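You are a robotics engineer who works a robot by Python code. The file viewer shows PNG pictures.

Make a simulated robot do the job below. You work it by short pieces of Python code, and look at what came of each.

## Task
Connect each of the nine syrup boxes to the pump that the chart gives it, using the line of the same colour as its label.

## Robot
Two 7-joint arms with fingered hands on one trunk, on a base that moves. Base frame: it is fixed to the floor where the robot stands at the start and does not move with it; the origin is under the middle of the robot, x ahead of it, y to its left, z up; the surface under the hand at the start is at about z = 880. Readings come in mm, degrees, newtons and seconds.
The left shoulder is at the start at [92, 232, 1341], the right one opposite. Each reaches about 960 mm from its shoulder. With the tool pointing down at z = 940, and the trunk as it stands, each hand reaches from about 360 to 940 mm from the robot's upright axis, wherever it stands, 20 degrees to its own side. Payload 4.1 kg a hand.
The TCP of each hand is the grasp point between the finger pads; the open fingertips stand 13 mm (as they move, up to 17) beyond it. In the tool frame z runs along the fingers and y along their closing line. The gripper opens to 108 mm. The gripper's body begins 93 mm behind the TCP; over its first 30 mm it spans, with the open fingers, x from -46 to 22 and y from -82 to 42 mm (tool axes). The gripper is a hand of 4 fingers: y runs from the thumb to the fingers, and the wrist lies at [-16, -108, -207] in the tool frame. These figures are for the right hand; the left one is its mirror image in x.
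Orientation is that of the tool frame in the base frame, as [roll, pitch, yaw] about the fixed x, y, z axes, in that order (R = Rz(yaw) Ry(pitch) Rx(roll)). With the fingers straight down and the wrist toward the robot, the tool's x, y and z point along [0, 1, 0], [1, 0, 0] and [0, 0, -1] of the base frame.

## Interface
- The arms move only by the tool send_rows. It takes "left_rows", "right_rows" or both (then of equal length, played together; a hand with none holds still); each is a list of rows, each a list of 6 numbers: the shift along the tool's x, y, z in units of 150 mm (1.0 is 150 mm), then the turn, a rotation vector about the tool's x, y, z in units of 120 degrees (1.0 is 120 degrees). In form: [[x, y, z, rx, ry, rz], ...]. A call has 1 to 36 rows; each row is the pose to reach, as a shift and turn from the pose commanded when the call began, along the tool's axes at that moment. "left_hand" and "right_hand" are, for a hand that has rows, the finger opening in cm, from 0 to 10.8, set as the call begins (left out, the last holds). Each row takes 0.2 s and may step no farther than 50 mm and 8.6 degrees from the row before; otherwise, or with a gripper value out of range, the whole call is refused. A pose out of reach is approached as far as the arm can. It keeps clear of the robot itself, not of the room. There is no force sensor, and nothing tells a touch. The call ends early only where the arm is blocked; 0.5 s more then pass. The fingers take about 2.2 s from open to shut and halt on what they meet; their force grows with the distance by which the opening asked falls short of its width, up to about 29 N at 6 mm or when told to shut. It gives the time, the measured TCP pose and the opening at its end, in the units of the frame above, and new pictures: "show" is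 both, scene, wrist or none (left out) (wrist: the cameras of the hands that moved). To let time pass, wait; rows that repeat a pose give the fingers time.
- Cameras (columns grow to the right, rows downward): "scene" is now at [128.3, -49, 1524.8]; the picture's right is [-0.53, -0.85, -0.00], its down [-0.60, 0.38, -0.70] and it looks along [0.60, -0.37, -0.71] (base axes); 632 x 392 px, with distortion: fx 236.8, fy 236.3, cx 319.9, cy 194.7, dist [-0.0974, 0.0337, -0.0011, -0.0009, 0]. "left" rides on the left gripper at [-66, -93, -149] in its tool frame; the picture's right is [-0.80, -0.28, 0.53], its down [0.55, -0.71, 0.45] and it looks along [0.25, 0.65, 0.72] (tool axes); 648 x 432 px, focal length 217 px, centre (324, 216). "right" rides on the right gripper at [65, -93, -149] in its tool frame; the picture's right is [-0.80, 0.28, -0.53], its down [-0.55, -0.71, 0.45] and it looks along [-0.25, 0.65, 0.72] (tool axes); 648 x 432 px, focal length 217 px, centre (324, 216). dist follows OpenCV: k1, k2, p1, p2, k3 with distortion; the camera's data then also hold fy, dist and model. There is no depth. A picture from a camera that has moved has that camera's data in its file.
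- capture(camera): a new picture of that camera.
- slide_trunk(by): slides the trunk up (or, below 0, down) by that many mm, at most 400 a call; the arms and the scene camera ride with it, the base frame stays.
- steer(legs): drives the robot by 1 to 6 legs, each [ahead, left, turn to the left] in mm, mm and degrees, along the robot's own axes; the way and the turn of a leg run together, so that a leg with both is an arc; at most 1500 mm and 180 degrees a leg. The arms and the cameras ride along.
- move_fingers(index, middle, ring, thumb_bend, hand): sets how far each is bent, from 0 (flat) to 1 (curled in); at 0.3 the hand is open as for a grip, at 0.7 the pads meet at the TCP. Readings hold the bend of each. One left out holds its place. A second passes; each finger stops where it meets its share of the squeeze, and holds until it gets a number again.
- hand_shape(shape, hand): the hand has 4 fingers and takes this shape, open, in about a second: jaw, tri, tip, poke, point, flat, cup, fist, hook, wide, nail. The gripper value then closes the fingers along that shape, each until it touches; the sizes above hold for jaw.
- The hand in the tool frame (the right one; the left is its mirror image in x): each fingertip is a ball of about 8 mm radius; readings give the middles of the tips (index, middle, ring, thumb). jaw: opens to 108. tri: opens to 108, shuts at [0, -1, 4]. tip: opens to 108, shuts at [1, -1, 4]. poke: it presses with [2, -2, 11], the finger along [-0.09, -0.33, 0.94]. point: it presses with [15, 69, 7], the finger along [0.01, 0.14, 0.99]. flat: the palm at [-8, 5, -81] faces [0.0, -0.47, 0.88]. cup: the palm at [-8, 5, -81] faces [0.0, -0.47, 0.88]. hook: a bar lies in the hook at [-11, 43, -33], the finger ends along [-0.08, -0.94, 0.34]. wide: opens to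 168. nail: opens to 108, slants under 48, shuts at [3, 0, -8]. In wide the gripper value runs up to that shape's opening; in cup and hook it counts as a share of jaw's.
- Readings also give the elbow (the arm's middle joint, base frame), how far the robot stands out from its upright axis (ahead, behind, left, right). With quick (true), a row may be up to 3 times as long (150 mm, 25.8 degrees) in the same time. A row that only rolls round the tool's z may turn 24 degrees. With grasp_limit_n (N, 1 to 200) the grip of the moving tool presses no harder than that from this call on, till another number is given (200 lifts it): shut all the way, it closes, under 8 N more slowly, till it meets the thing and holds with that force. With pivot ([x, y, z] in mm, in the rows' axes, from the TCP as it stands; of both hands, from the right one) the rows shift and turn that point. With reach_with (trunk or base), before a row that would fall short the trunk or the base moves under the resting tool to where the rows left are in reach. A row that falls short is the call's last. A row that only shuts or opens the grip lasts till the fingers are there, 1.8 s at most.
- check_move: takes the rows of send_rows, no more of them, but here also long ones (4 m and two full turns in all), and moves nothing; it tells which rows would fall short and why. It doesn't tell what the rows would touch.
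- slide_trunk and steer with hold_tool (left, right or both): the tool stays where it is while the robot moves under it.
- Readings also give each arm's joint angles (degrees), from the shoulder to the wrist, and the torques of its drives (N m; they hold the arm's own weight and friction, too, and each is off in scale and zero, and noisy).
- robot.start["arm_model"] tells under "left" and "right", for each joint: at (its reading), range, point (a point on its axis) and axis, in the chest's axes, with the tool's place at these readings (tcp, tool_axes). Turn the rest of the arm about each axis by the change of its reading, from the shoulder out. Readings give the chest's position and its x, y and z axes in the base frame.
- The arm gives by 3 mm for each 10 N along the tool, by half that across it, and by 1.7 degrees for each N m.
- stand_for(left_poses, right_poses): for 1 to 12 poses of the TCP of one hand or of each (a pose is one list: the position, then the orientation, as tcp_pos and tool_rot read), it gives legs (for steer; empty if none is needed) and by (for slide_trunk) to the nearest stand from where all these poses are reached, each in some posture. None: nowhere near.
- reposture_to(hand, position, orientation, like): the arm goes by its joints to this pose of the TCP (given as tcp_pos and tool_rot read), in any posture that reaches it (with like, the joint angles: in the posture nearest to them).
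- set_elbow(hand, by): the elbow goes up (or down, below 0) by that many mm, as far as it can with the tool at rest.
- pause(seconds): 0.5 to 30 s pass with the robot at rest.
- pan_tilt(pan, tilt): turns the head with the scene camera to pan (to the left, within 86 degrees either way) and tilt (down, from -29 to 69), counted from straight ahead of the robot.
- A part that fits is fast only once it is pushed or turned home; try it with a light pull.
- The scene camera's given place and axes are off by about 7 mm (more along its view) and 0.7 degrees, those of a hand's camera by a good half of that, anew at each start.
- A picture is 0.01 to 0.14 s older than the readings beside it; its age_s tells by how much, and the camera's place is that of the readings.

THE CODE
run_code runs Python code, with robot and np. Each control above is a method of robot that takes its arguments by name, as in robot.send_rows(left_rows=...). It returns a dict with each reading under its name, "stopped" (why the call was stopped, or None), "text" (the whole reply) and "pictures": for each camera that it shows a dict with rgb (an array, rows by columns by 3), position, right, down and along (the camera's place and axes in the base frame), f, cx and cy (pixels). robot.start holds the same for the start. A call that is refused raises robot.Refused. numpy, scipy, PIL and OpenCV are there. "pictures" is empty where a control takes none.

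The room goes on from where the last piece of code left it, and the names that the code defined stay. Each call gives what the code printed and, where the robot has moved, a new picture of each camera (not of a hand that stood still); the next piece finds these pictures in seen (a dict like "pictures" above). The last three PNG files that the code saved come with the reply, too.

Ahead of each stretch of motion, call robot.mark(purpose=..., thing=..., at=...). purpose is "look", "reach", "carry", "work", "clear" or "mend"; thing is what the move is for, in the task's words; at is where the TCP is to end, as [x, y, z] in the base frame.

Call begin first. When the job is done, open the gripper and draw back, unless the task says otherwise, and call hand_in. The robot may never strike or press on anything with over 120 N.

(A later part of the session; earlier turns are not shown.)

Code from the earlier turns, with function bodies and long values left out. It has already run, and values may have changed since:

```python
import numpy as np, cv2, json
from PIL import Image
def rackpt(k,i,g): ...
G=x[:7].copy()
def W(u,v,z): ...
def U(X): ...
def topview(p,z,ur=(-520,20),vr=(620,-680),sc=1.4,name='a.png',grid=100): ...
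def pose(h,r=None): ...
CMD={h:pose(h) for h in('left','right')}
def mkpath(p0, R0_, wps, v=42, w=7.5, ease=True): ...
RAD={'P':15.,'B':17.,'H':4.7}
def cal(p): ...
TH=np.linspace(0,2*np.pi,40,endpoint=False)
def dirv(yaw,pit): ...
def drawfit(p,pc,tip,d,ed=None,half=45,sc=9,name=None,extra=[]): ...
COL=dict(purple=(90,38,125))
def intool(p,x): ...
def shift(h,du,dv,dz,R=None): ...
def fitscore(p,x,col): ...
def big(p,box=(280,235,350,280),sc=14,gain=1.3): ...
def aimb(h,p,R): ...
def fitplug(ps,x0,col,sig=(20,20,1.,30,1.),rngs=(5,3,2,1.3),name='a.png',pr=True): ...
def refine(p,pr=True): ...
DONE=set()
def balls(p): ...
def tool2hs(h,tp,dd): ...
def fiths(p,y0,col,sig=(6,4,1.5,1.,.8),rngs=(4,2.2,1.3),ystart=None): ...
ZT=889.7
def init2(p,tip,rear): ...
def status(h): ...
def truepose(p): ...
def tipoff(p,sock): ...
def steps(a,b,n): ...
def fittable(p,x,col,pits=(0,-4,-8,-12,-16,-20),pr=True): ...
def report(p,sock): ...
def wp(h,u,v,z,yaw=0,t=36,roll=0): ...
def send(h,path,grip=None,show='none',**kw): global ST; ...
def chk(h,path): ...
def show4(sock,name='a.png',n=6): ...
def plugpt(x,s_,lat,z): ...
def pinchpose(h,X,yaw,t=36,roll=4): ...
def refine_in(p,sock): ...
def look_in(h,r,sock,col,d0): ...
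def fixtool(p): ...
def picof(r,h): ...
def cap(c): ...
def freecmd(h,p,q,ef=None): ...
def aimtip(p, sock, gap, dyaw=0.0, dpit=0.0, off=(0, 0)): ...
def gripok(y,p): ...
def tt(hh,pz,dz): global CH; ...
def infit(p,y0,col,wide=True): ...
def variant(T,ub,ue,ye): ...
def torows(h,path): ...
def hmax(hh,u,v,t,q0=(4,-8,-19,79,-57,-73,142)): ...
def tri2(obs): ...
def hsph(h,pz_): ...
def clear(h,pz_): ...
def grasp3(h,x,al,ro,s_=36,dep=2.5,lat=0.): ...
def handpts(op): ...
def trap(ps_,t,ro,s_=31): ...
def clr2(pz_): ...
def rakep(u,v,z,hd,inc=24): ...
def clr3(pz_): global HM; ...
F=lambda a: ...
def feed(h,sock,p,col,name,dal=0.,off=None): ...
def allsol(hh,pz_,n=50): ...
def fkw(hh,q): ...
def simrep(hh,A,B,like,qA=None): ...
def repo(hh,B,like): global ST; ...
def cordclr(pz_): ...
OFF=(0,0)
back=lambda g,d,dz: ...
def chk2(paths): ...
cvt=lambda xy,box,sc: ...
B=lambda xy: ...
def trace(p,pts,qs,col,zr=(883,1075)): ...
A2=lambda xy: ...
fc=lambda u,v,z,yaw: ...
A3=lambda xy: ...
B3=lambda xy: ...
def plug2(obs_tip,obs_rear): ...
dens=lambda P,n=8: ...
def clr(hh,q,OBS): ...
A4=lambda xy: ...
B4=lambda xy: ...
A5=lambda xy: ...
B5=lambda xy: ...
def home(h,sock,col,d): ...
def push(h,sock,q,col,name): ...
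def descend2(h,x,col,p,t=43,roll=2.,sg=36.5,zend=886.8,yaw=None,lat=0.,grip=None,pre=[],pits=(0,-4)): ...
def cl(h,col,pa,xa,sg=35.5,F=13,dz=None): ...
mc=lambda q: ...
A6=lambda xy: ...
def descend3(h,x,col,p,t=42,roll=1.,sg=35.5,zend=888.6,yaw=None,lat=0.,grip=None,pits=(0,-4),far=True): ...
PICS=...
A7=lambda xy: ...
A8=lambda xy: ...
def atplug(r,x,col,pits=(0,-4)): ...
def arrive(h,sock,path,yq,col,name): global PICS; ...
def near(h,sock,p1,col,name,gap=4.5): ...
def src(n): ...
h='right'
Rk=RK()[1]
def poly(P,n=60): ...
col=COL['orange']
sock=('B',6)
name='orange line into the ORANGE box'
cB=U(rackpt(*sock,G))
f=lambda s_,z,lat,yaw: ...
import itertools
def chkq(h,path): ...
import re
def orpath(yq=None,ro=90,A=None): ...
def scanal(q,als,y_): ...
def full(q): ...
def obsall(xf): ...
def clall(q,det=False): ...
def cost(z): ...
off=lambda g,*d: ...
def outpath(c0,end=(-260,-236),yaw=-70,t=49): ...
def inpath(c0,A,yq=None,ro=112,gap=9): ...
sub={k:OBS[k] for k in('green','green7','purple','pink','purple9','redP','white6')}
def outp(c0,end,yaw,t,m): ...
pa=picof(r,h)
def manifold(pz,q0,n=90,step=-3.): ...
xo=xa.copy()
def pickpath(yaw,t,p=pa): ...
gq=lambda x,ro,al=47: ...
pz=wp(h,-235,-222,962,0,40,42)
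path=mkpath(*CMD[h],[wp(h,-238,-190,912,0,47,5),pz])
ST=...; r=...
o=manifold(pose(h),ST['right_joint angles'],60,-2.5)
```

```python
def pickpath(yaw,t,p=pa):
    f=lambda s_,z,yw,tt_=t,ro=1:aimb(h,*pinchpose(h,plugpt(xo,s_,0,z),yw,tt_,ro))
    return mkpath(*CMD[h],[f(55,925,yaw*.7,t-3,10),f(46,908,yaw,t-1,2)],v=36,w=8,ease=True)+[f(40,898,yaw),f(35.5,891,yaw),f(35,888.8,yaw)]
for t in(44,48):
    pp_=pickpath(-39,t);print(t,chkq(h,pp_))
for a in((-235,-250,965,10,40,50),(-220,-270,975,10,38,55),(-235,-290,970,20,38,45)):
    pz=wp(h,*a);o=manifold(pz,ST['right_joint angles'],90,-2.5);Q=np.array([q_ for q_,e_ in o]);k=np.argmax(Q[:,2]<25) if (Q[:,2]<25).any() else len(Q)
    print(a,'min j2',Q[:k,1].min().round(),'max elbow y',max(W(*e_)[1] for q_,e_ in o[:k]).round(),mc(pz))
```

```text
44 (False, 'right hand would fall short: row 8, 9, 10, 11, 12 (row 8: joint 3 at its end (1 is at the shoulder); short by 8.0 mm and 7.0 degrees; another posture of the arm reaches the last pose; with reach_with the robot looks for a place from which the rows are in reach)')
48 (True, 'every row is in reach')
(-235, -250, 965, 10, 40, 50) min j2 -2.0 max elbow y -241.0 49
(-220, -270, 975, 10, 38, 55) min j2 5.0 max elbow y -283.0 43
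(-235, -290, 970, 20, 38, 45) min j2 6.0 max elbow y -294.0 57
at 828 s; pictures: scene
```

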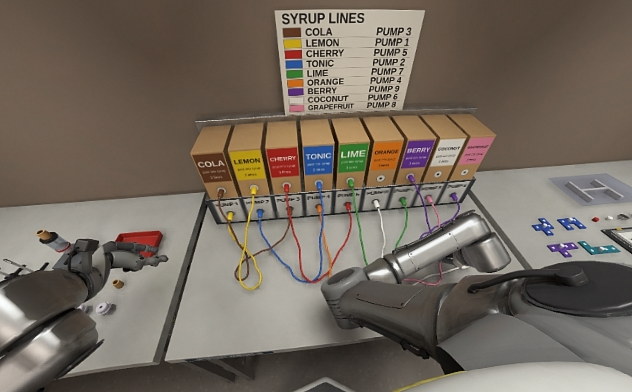

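```python
pz=wp(h,-232,-258,968,10,40,52);path=mkpath(*CMD[h],[pz])
if chk(h,path):
    r=send(h,path);print(r['right_elbow'])
    r=robot.set_elbow(hand=h,by=-(r['right_elbow'][2]-1035));ST=r;print(r['stopped'],r['right_elbow'],np.round(r['right_joint angles']),(pose(h)[0]-CMD[h][0])@Rk)
    for t in(44,48,50):
        pp_=pickpath(-39,t);print(t,len(pp_),chkq(h,pp_))
```

```text
4 every row is in reach
r 4 rows err [ 0.7 -3.2  1. ] open 31.4 q [  39    3   98  108   -6 -111   36]
[317.9, -263.3, 1122.0]
None [157.3, -276.7, 1044.4] [  11.    1.   66.  114.   21. -107.   69.] [ 0.8 -3.4  1. ]
44 14 (True, 'every row is in reach')
48 14 (True, 'every row is in reach')
50 14 (True, 'every row is in reach')
at 831 s; pictures: scene, right
```

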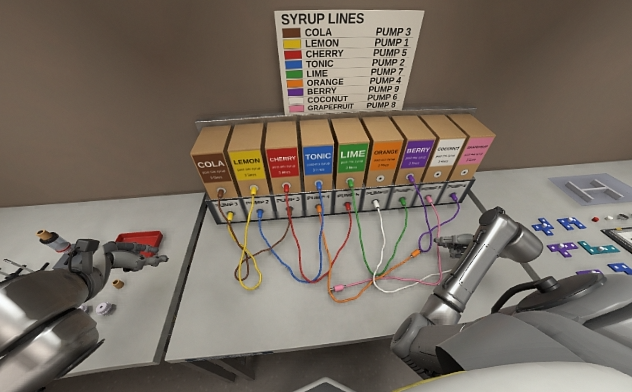

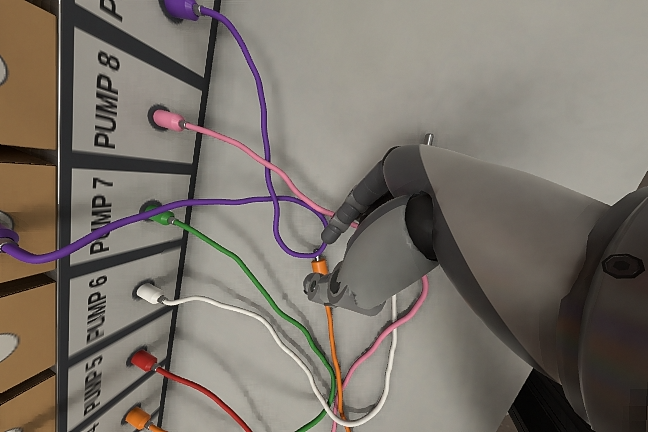

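```python
ps=cap('scene');refine(ps,False);im=topview(cal(ps),886,ur=(-470,20),vr=(200,-470),sc=2.2,name='c.png')
pr_=cap('right');refine(pr_)
xchk=fitplug([pr_],xo,col,sig=(20,20,.5,3,1),name=None)
pp_=pickpath(-39,49);gq=lambda x,ro,al=49:grasp3(h,np.array(x,float),al,ro,35,.5)
good=[]
for r2,p2_,y3,p3,ro in itertools.product((40,),(0,10),(-30,-20),(6,15),(112,)):
    A=[([-196,-222,918,-39,0],6),([-185,-210,965,-36,p2_],r2),([-150,-175,1012,y3,p3],80),([-92,-135,1048,y3*.45,p3*.7],ro-6),([-40,-116,1060,-3,2],ro)]
    p2=inpath(pp_[-1],A,ro=ro);fin=gq([*(cB+[14,0,0]),0,0],ro);ok,tx=chkq(h,pp_+p2+[fin]);print(r2,p2_,y3,p3,ro,len(p2),ok,re.findall(r'row.*?degrees',tx)[:1],min(mc(q) for q in p2[2:]))
    if ok: good.append((A,ro))
```

```text
sockets  v 0
plug [-189.9 -221.5  889.7  -39.     0.2] med 0.2 n 24
40 0 -30 6 112 18 True [] 35
40 0 -30 15 112 19 True [] 35
40 0 -20 6 112 18 True [] 35
40 0 -20 15 112 18 True [] 35
40 10 -30 6 112 18 True [] 35
40 10 -30 15 112 19 True [] 35
40 10 -20 6 112 18 True [] 35
40 10 -20 15 112 19 True [] 35
at 831 s; pictures: scene, c.png
```

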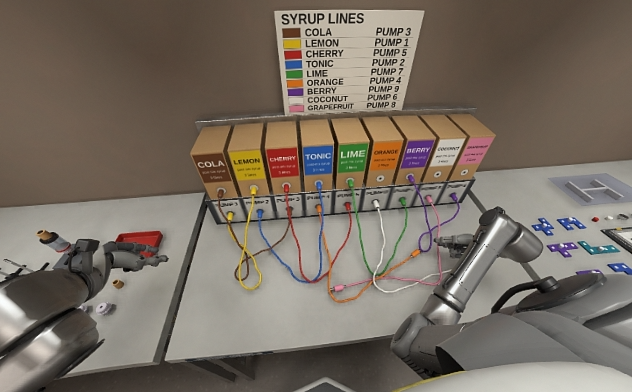

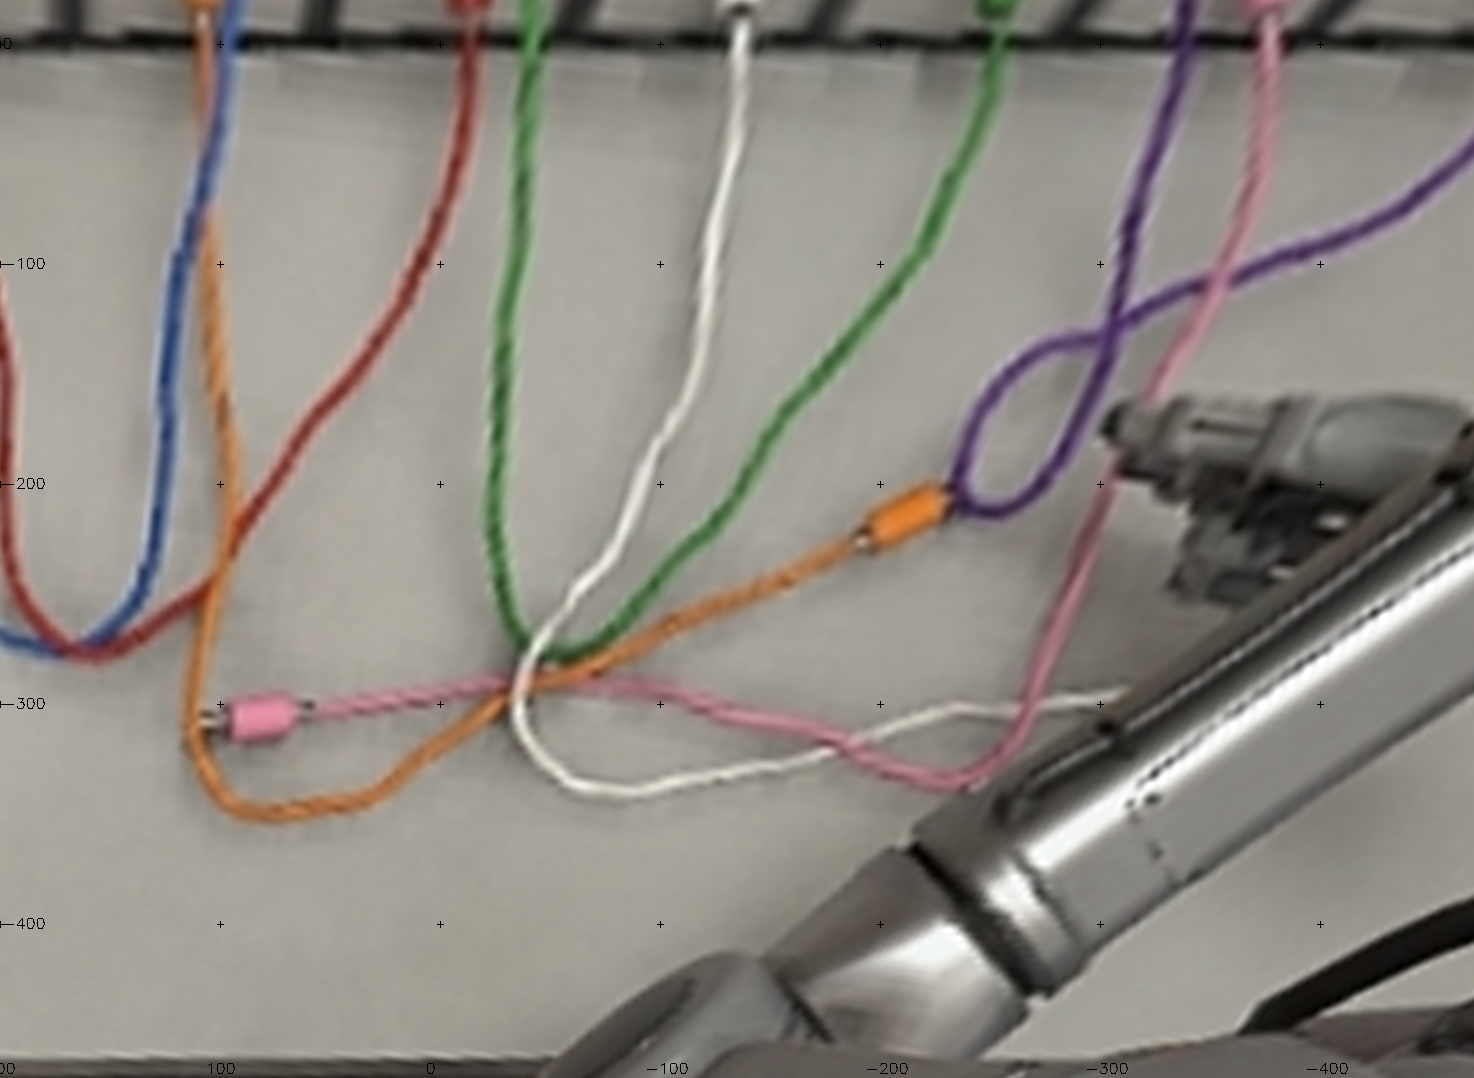

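```python
xo=np.array([-190.4,-222.1,ZT,-40,0.]);pp_=pickpath(-39.5,49)
robot.mark(purpose='reach',thing='orange line, free plug',at=list(map(float,pp_[-1][0])))
r=send(h,pp_[:-2],grip=3.1,show='wrist');ph=picof(r,h);refine(ph,False);status(h)
x1=fitplug([ph],xo,col,sig=(20,20,.5,10,1),name=None);print(tool2hs(h,*intool(ph,x1)))
Image.fromarray(drawfit(ph,cal(ph),W(*x1[:3]),dirv(*x1[3:]),half=50,sc=7,extra=balls(ph))).save('a.png')
```

```text
r 12 rows err [ 1.9 -0.4  0.3] open 31.4 q [ -4   4  -3  89 -53 -96 164]
pinch [-219.1 -196.3  897.7] [[-0.3, 23.3, 3.5], [-8.8, -4.7, -51.4], [-26.4, -8.3, -59.7], [-0.7, -23.9, 2.5]] [4.4, 2.71, -0.62, 8.7, -0.94, -0.44, 0.1] t 835.2
plug [-192.3 -224.5  889.7  -41.1   -0.1] med 0.25 n 48
[49.4  1.4 39.   2.6 -7.2]
at 835 s; pictures: scene, right, a.png
```

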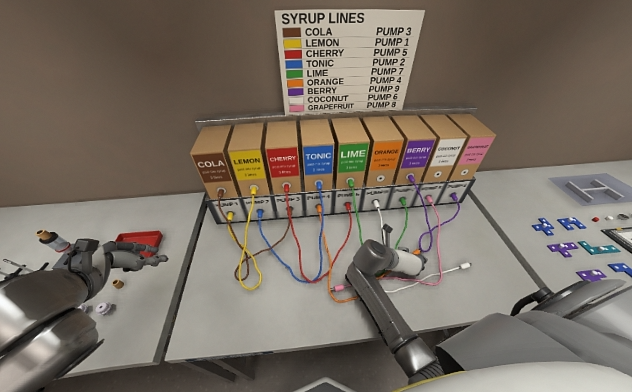

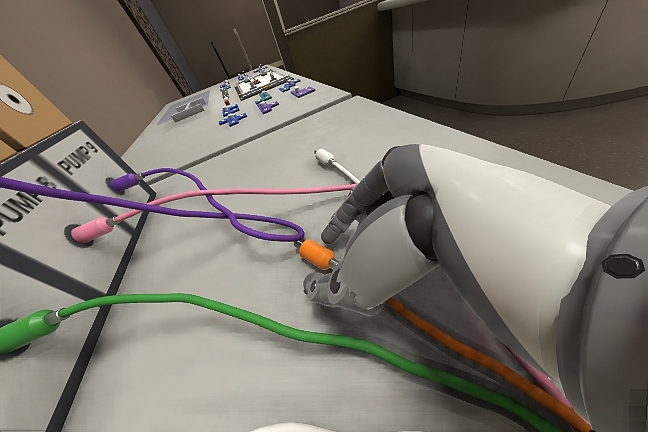

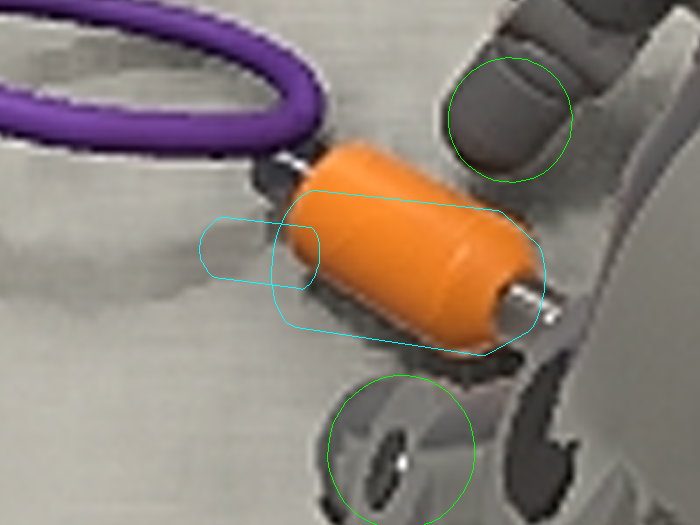

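```python
x0=init2(ph,(296.5,242.5),(331,262));x1=fitplug([ph],x0,col,sig=(20,20,.5,30,1),name=None);x1=fittable(ph,x1,col,pits=(0,-4));print(x1,tool2hs(h,*intool(ph,x1)),U(plugpt(x1,35,0,ZT)))
Image.fromarray(drawfit(ph,cal(ph),W(*x1[:3]),dirv(*x1[3:]),half=50,sc=7,extra=balls(ph))).save('a.png')
pu=trace(ph,[(250,231),(270,236),(290,238),(302,234),(295,226),(275,221),(250,216)],[pr_,pa],COL['purple'],zr=(883,960))
for yw in(-50,-55,-60):
    q_=freecmd(h,ph,pinchpose(h,plugpt(x1,35,0,888.8),yw,49,1),ef=[1,-.4,.3]);print(yw,chkq(h,steps(CMD[h],q_,3)),{k:v for k,v in full(q_).items() if v[0]<25})
```

```text
plug [-203.2 -233.4  890.   -63.1   -0.6] med 0.1 n 100
[(0, 82), (-4, 78)]
[-203.3 -233.9  889.7  -63.4   -0. ] [48.9 23.8 39.9  1.8 -7.2] [-218.9 -202.6  889.7]
[([-177, -226, 932], 0.9), ([-174, -236, 924], 0.8), ([-161, -283, 888], 0.7)]
[([-190, -213, 928], 0.9), ([-187, -228, 916], 0.7)]
[([-203, -210, 920], 1.0), ([-201, -227, 904], 0.8)]
[([-212, -236, 893], 1.9), ([-213, -202, 926], 1.0)]
[([-209, -249, 895], 0.9), ([-212, -195, 943], 0.9), ([-210, -234, 908], 0.9)]
[([-193, -264, 900], 0.9), ([-201, -202, 948], 0.9), ([-197, -233, 924], 0.7)]
[([-184, -226, 945], 0.9), ([-173, -270, 915], 0.9), ([-170, -285, 905], 0.8)]
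-50 (True, 'every row is in reach') {'green': (11, 17), 'green7': (8, 2), 'pink': (10, 14), 'table': (0, 5)}
-55 (True, 'every row is in reach') {'green': (0, 17), 'green7': (7, 2), 'pink': (11, 14), 'table': (0, 5)}
-60 (True, 'every row is in reach') {'green': (-10, 17), 'green7': (6, 2), 'pink': (12, 14), 'table': (0, 5)}
at 835 s; pictures: scene, a.png
```

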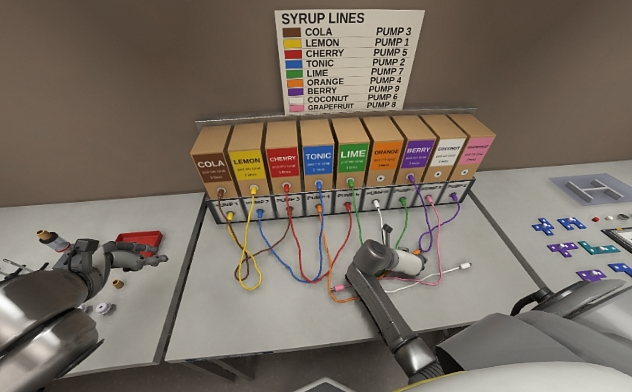

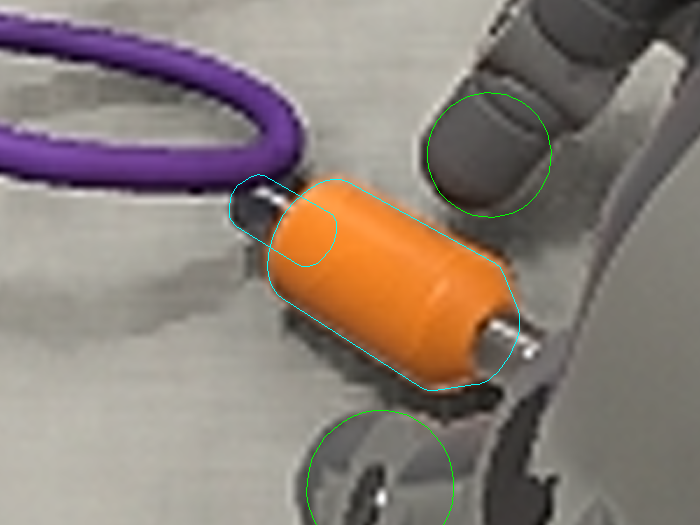

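```python
xo=x1.copy();f=lambda s_,z,yw:freecmd(h,ph,pinchpose(h,plugpt(xo,s_,0,z),yw,47.5,1),ef=[1.2,-.4,.3])
path=[f(38,895,-47),f(36,891.5,-54),f(35,888.7,-57)];print(full(path[-1]))
if chk(h,path):
    r=send(h,path,show='wrist');status(h);pa,xa=atplug(r,xo,col)
```

```text
{'green': (-2, 17), 'green7': (7, 2), 'purple': (35, 0), 'pink': (14, 14), 'purple9': (106, 0), 'redP': (87, 17), 'white6': (33, 4), 'table': (0, 5), 'rack': (155, 18), 'wplug': (149, 18)}
3 every row is in reach
r 3 rows err [ 1.  -0.6  2.2] open 31.5 q [   5    0    6   79  -53 -105  171]
pinch [-219.1 -203.3  891.2] [[-0.3, 23.3, 3.5], [-8.8, -4.7, -51.4], [-26.4, -8.3, -59.7], [-0.7, -23.9, 2.5]] [7.04, 2.67, -0.17, 7.09, -0.63, -0.56, -0.06] t 836.2
[(0, 79), (-4, 83)]
plug [-203.9 -232.4  888.7  -62.5   -4.1] in hand [51.6  5.8 35.3 -1.1  0.7]
by size [51.2  6.7 34.3 -2.   1.9]
at 836 s; pictures: scene, right, a.png
```

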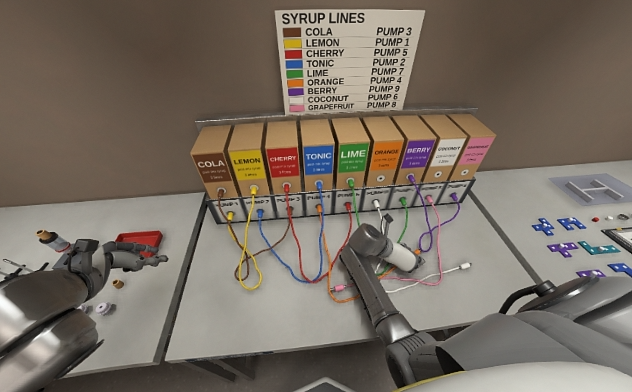

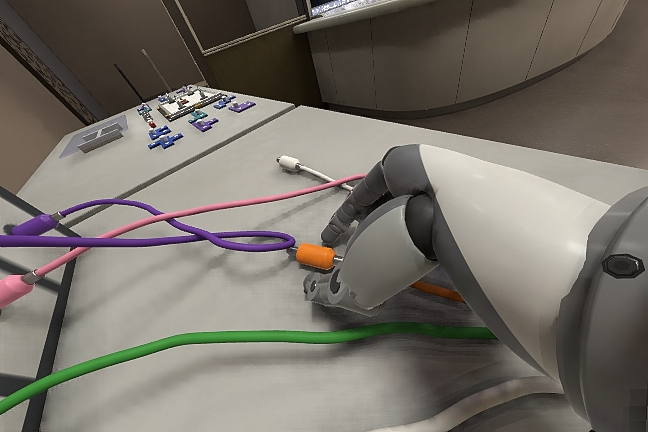

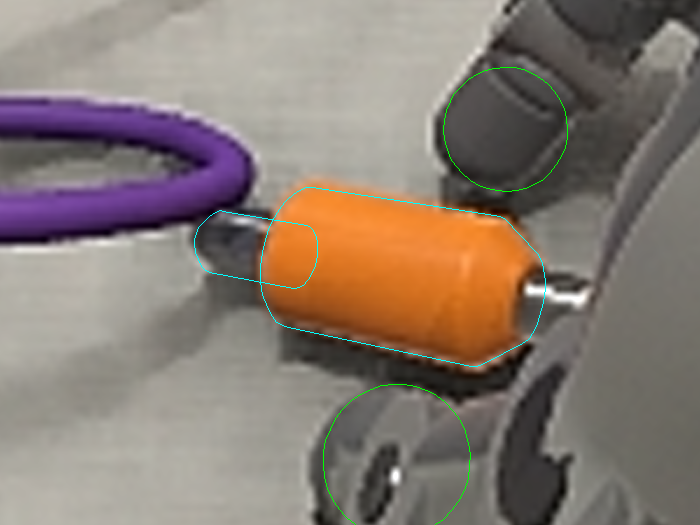

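```python
gq=lambda x,ro,al=49:grasp3(h,np.array(x,float),al,ro,35,.5)
def Aor(p2=8,y3=-32,p3=16,ro=112): return [([-218,-222,900,-56,0],2),([-212,-218,930,-52,2],12),([-188,-205,975,-44,p2],42),([-150,-172,1018,y3,p3],80),([-92,-135,1050,y3*.5,p3*.75],ro-6),([-40,-116,1060,-3,2],ro)]
for kw in(dict(),dict(p2=2,p3=10),dict(y3=-24)):
    p2=inpath(CMD[h],Aor(**kw));print(kw,len(p2),chkq(h,p2+[gq([*(cB+[14,0,0]),0,0],112)]),[mc(q) for q in p2])
pa['yy'][1]=0;pa['yy'][2]=34.8
Rb,y=cl(h,col,pa,xa,sg=34.8,dz=0.)
```

```text
{} 20 (True, 'every row is in reach') [6, 22, 35, 43, 49, 51, 54, 56, 59, 62, 66, 63, 67, 70, 73, 70, 70, 64, 46, 35]
{'p2': 2, 'p3': 10} 19 (True, 'every row is in reach') [7, 22, 36, 47, 56, 63, 67, 69, 71, 73, 75, 75, 76, 78, 76, 73, 66, 46, 35]
{'y3': -24} 20 (True, 'every row is in reach') [6, 22, 35, 43, 49, 52, 54, 56, 58, 60, 63, 66, 69, 69, 71, 71, 71, 64, 46, 35]
r 4 rows err [ 2.   0.  -0.1] open 12.4 q [   5    1    6   79  -52 -105  171]
pinch [-218.4 -202.2  888.9] [[1.7, 10.9, 4.1], [-8.2, -4.1, -59.0], [-26.9, -7.3, -68.2], [-0.1, -17.6, 2.8]] [5.35, 2.42, 0.02, 6.54, -0.53, -0.62, -0.02] t 838.1
in hand [51.2  3.6 36.5 -3.7  0.7] [(66, 51.2)] hrel 0.3
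at 838 s; pictures: scene, right, b.png
```

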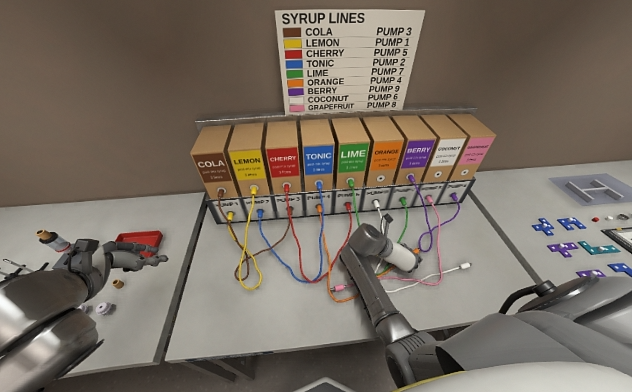

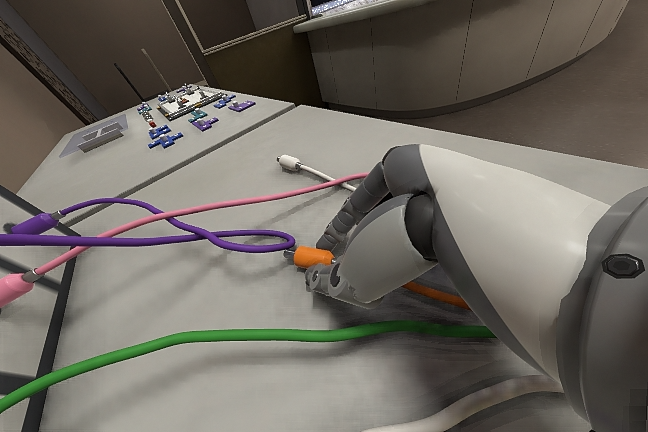

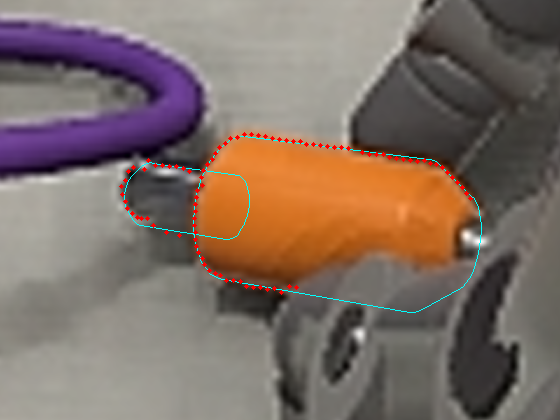

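```python
yq=np.array([48.5,0,36.5,-3.4,0.4]);path=inpath(CMD[h],Aor(),yq,112,9.5)
if chk(h,path): p1=arrive(h,sock,path,yq,col,name)
```

```text
20 every row is in reach
r 20 rows err [-0.9 -1.9 -0.2] open 12.0 q [ -6  39  11 102  90 -48 144]
sockets B6 v [-0.49, 0.94, -0.29, -0.08, -0.04, -0.01]
t 842.7 y [43.  -2.9 36.2 -4.  -0.1] score [(72, 43.0)] tip off [-11.6  -1.8   1.2] [-6.1  1. ]
[[0.2, 10.5, 5.1], [-0.1, -17.6, 2.8]]
at 843 s; pictures: scene, right, a.png
```

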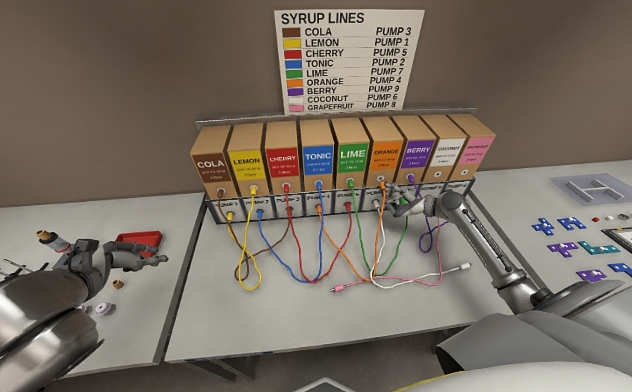

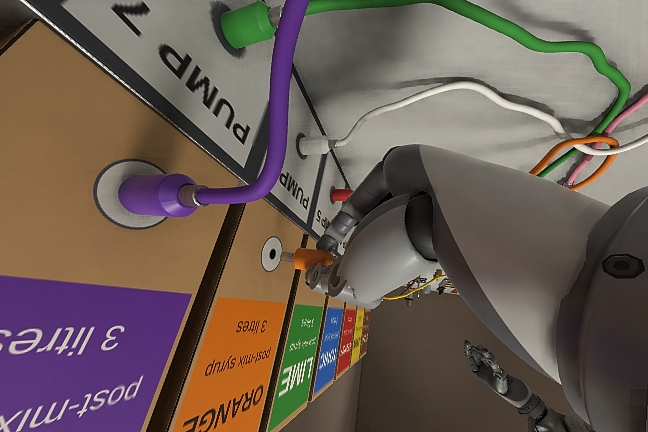

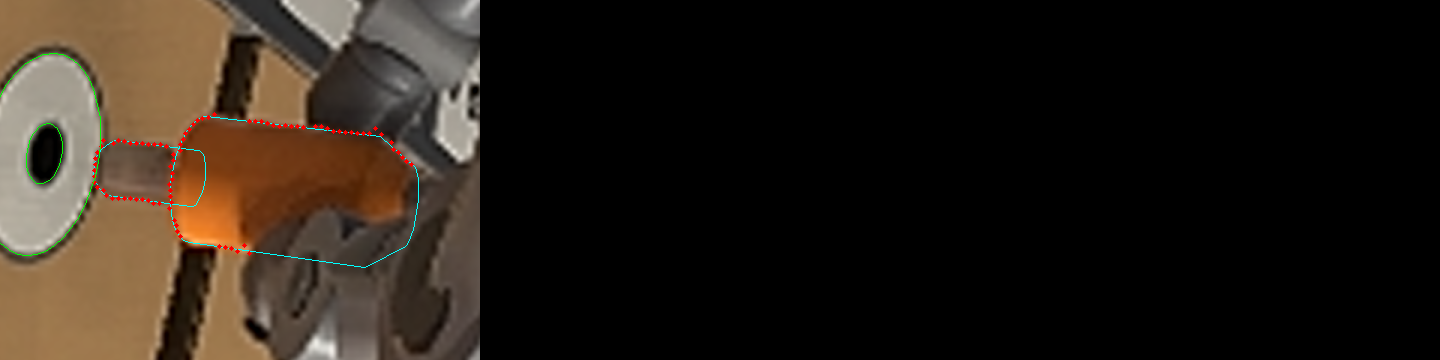

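```python
f=lambda g:aimtip(p1,sock,g,3.,0,OFF)
robot.mark(purpose='work',thing=name,at=list(map(float,f(-14.5)[0])))
r=send(h,[f(7.5),f(4)],show='wrist');q=picof(r,h);refine_in(q,sock)
y0=p1['y'].copy();y0[3]=q['tips'][[0,3],1].mean()-.5;fiths(q,y0,col,[3.5,3.5,1.5,.5,1.2]);q['alts']=[round(q['score'])];PICS.append(q);report(q,sock)
def push2(q,gs=(2.,0,-2.5,-5.5,-8.5)):
    f=lambda g:aimtip(q,sock,g,0,0,OFF)
    r=send(h,[f(g) for g in gs],show='wrist');DONE.add(sock);p3,d=look_in(h,r,sock,col,(1,7));return p3,d
o,an=tipoff(q,sock)
if q['score']>55 and np.hypot(o[1],o[2])<3.5: p3,d=push2(q);print(p3['tips'][[0,3]])
show4(sock)
```

```text
r 2 rows err [-1.1  0.6  0.7] open 11.8 q [ -3  40  11  98  93 -52 140]
t 845.1 y [38.7 -6.9 36.2 -4.5 -2.2] score [56] tip off [-4.1 -1.   2.8] [-8.4  3. ]
r 5 rows err [-4.4 -1.5  0.6] open 11.3 q [ -1  40  10  95  94 -52 139]
   depth ('B', 6) [ 1.8  0.1 -0.3 -1.8  1.9] sd 0.48 score 52
   torq6 2.41
[[  2.2  10.3   4.4]
 [ -0.3 -15.    2.3]]
at 847 s; pictures: scene, right, a.png
```

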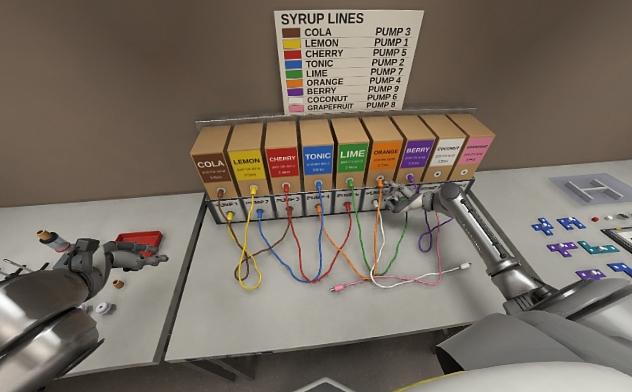

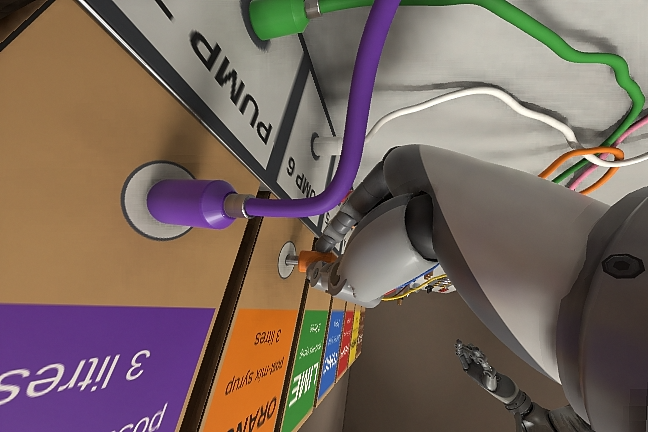

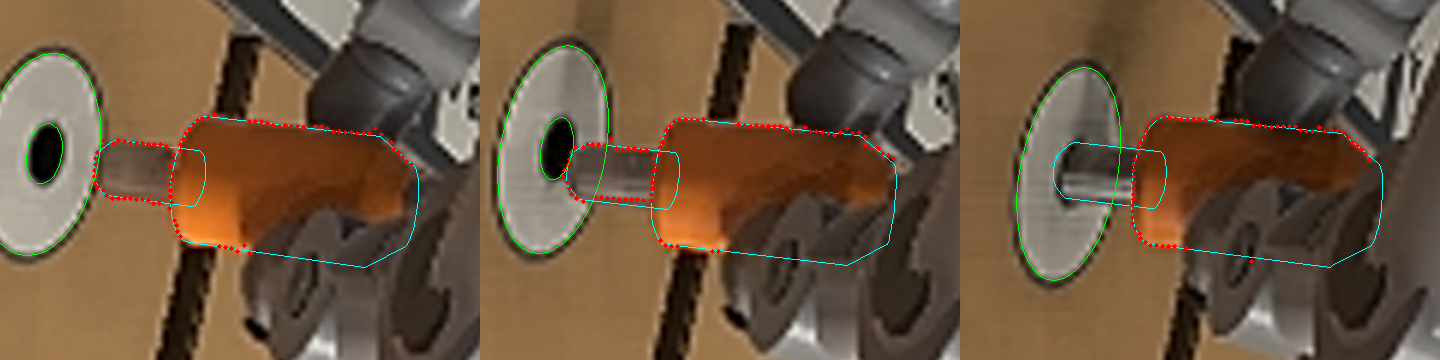

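```python
ps=seen['scene'];ps['cam']='scene';refine(ps)
pw=seen['right'];pw['cam']='right';pw['tool']=pose(h);pw.pop('raw',None);pw['tips']=np.array(ST['right_fingertips']);pw['cmd']=CMD[h];fixtool(pw);refine_in(pw,sock)
x0=np.r_[cB+[1.8,0,0],-2,2];xj=fitplug([pw,ps],x0,col,sig=(3,3,3,8,8),rngs=(2.5,1.5,1.3),name=None);print(xj[:3]-cB,xj[3:],tool2hs(h,*intool(pw,xj)))
x1=fitplug([pw],x0,col,sig=(3,3,3,8,8),rngs=(2.5,1.5,1.3),name=None);print(x1[:3]-cB,x1[3:],tool2hs(h,*intool(pw,x1)))
c=rackpt(*sock,G);C=np.outer(np.cos(TH),Rk[:,1])+np.outer(np.sin(TH),Rk[:,2])
Image.fromarray(np.hstack([drawfit(pw,cal(pw),W(*xj[:3]),dirv(*xj[3:]),half=32,sc=10,extra=[c+C*RAD['B']]+balls(pw)),drawfit(ps,cal(ps),W(*xj[:3]),dirv(*xj[3:]),half=16,sc=20,extra=[c+C*RAD['B']])])).save('a.png')
Image.fromarray(np.hstack([big(pw,(270,232,345,292),12,1.8),big(ps,(368,168,398,198),24,1.1)])).save('b.png')
```

```text
sockets B8 B9 v [-0.0, -0.01, 0.03, 0.0, -0.02, 0.01]
plug [   3.1 -109.9 1060.6   -1.2    2.8] med 0.17 n 104
[ 2.4  2.  -0.2] [-1.2  2.8] [45.2 -4.1 32.3 -5.  -1.5]
plug [   2.8 -110.4 1060.5   -0.8    2.4] med 0.17 n 91
[ 2.1  1.5 -0.3] [-0.8  2.4] [45.5 -3.5 32.  -5.5 -0.9]
at 847 s; pictures: a.png, b.png
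```

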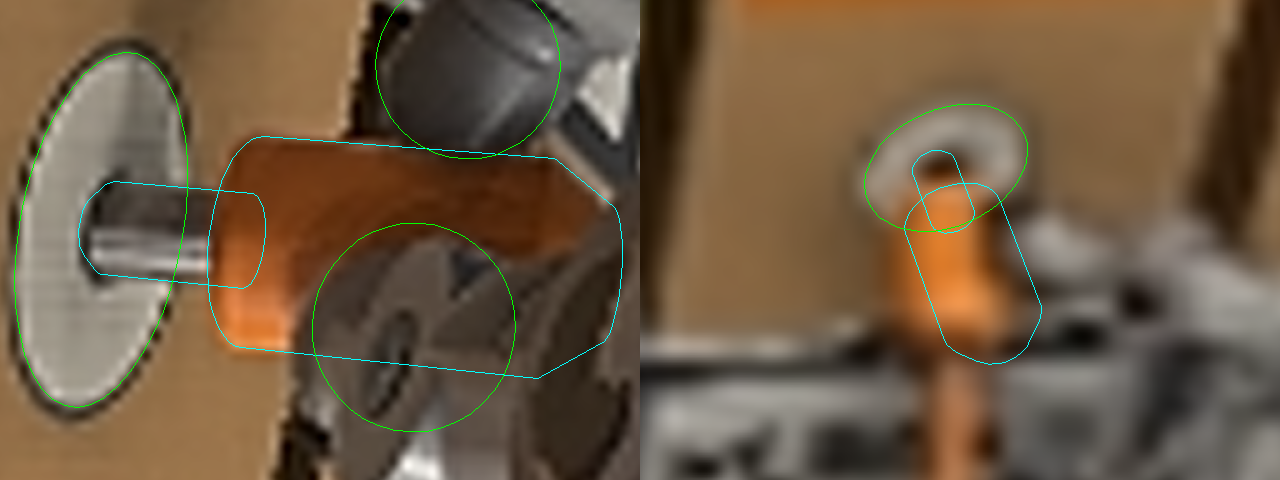

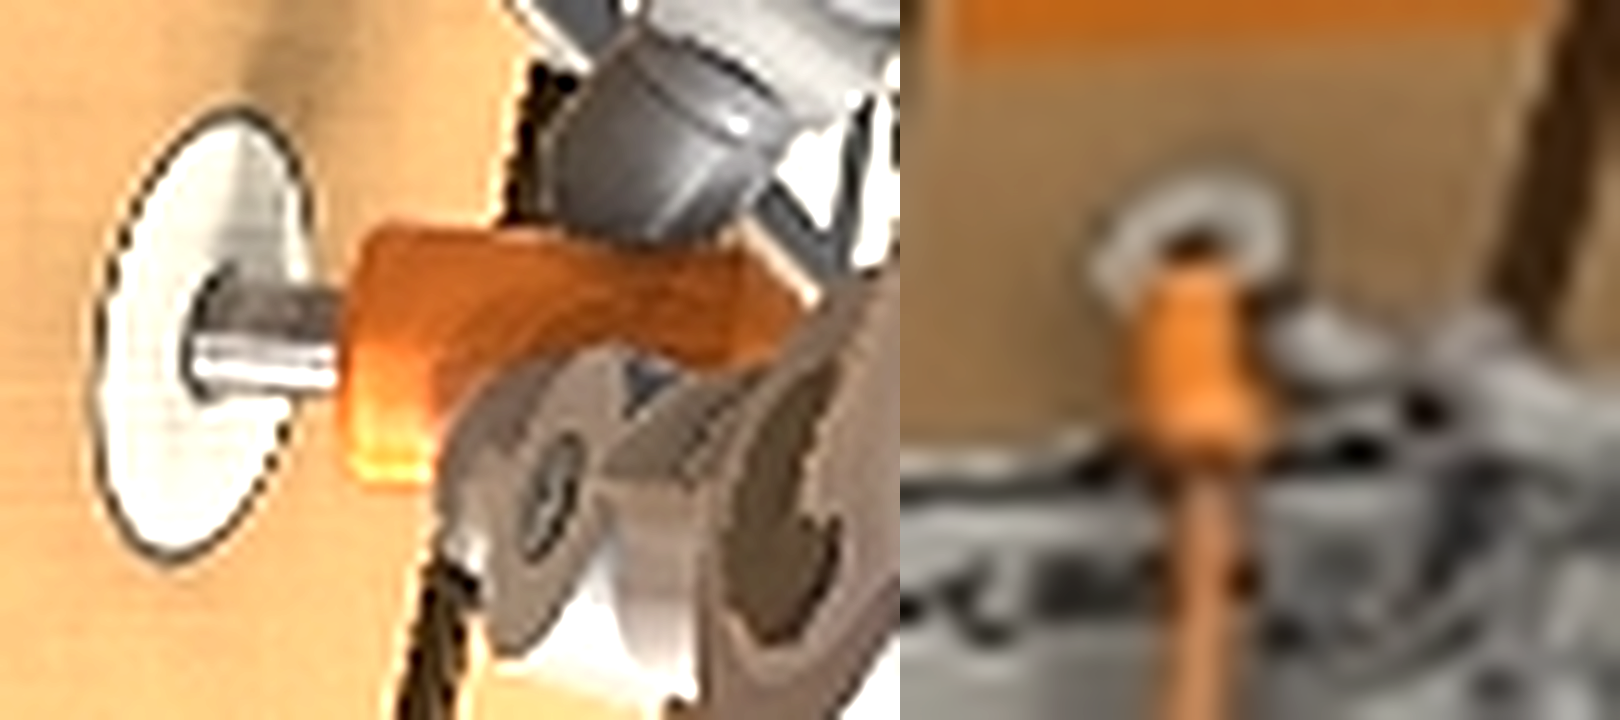

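```python
best=[]
for yw in(-8,-12,-16,-20):
    x0=np.r_[cB+[2.5,0,0],yw,0];xj=fitplug([pw,ps],x0,col,sig=(3,1.,1.,1.,8),rngs=(2.,1.5,1.3),name=None,pr=False);sc=(fitscore(pw,xj,col),fitscore(ps,xj,col));print(xj[:3]-cB,xj[3:],tool2hs(h,*intool(pw,xj)),np.round(sc));best.append((sc[0]+3*sc[1],xj))
ims=[np.vstack([drawfit(pw,cal(pw),W(*x[:3]),dirv(*x[3:]),half=32,sc=6),drawfit(ps,cal(ps),W(*x[:3]),dirv(*x[3:]),half=16,sc=12)]) for s_,x in best]
Image.fromarray(np.hstack(ims)).save('a.png')
t_,R_t=truepose(pw);print('tips',[(U(t_+R_t@k)-cB).round(1) for k in pw['tips'][[0,3]]])
```

```text
[ 3.   1.1 -0.1] [-7.1  3.2] [39.9 -6.6 32.8 -4.  -3.7] [56. 11.]
[ 3.5  1.  -0.1] [-11.    3.6] [36.4 -8.4 33.2 -3.  -5.7] [45. 13.]
[ 2.1  0.1 -0.2] [-15.3   3.5] [32.3 -9.9 31.6 -2.6 -6.9] [42. 14.]
[ 1.6 -0.9  0.1] [-19.7   4.1] [ 28.3 -12.1  31.   -2.1  -8.1] [39. 11.]
tips [array([-28.3,   5.8, -17.1]), array([-31.1,  -3.4,   6.6])]
at 847 s; pictures: a.png
```

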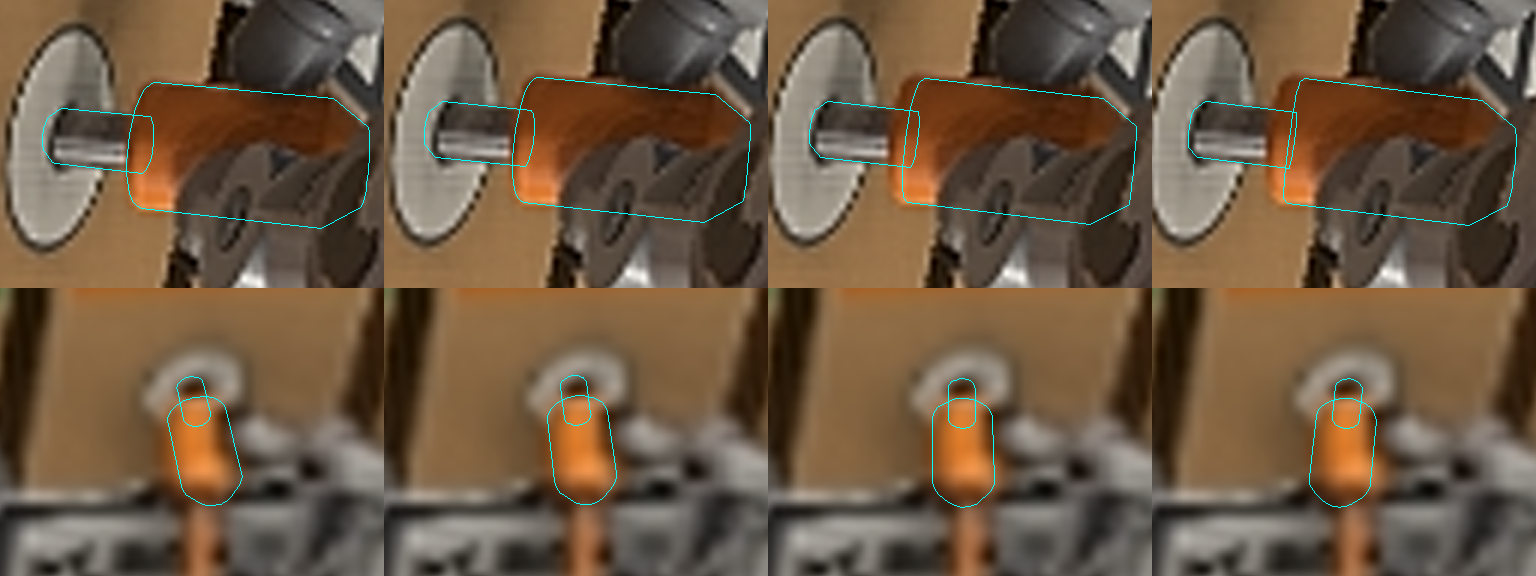

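```python
print(clr(h,shift(h,2,-7.5,2),sub)['purple'])
robot.mark(purpose='work',thing=name,at=list(map(float,shift(h,2,-7.5,2)[0])))
r=send(h,[shift(h,-2,-2,.6),shift(h,-2.5,-5,1.4),shift(h,-2,-7.5,2),shift(h,0,-7.5,2),shift(h,2.5,-7,2)],show='both');p3,d=look_in(h,r,sock,col,(2,7));print(p3['tips'][[0,3]])
ps=r['pictures']['scene'];ps['cam']='scene'
Image.fromarray(np.hstack([big(p3,(270,232,345,292),12,1.8),big(ps,(368,168,398,198),24,1.1)])).save('b.png')
```

```text
(13, 15)
r 5 rows err [-0.3 -2.4  1.6] open 0.0 q [ -1  41  11  94  95 -53 138]
   depth ('B', 6) [ 7.9  0.   0.2 -0.1 -0.4] sd 1.92 score 3
   torq6 0.56
[[  0.8   4.7   5.5]
 [  1.2 -10.2   4.2]]
at 849 s; pictures: scene, right, b.png
```

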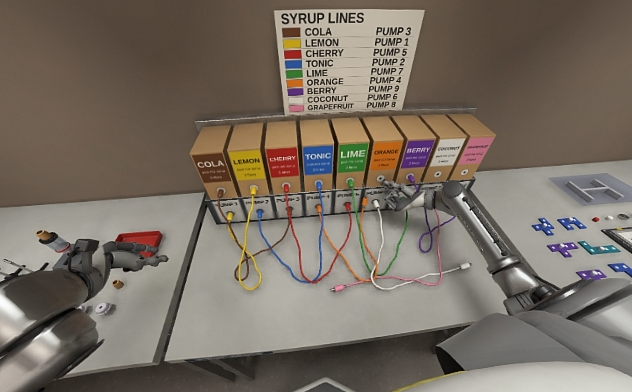

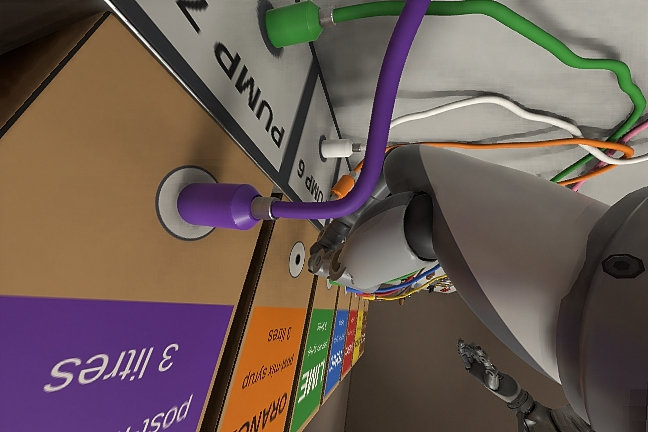

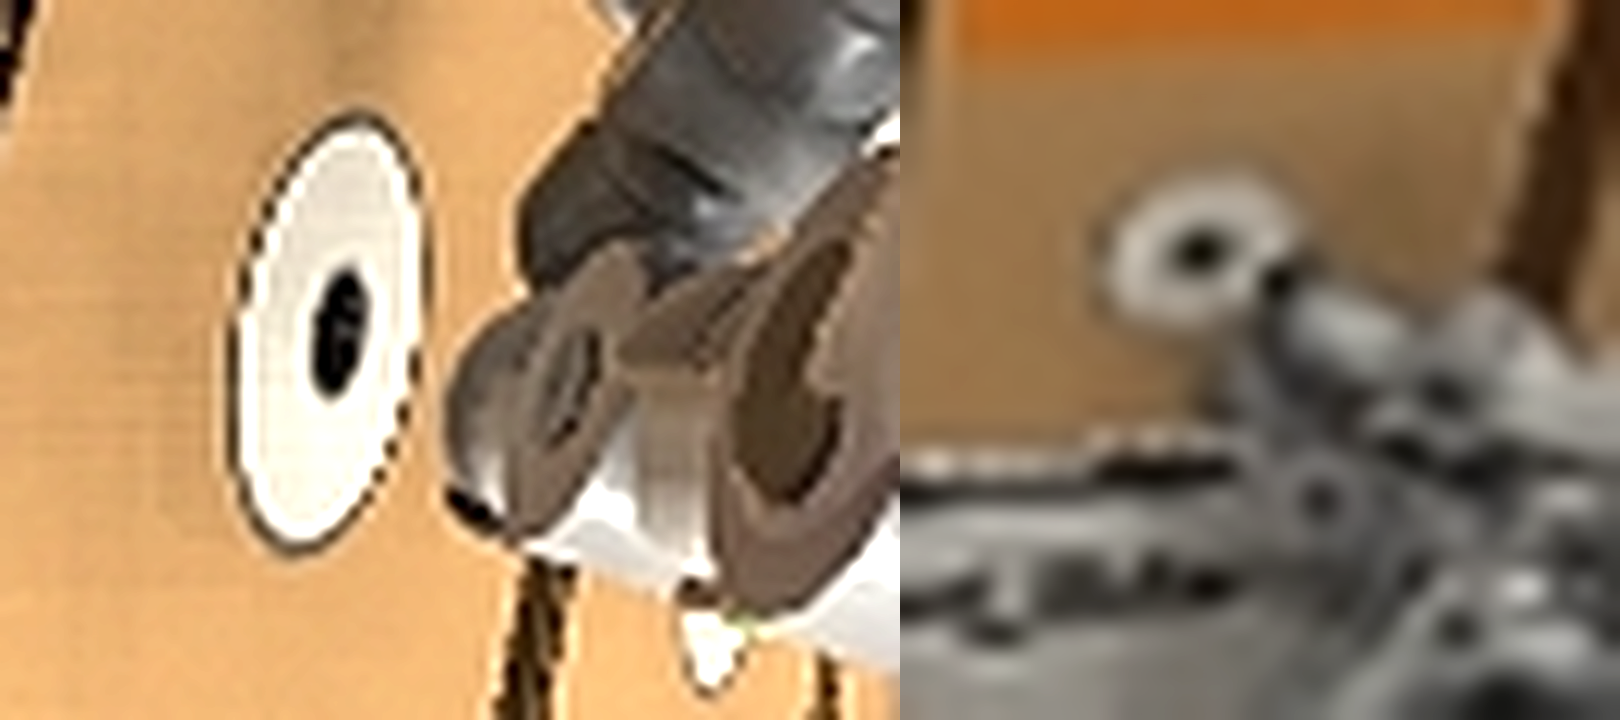

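```python
DONE.discard(sock)
ps=cap('scene');refine(ps);pw=cap('right');refine(pw)
b1=(315,120,415,215);b2=(345,188,390,233)
Image.fromarray(big(pw,b1,11,1.5)).save('a.png');Image.fromarray(big(ps,b2,20,1.1)).save('b.png')
im=topview(cal(ps),886,ur=(-470,40),vr=(200,-470),sc=2.1,name='c.png')
```

```text
sockets B6 B8 B9 v [0.02, 0.0, -0.0, -0.0, 0.01, 0.0]
sockets B6 v [0.56, 0.88, -0.11, -0.07, 0.04, -0.02]
at 850 s; pictures: a.png, b.png, c.png
```

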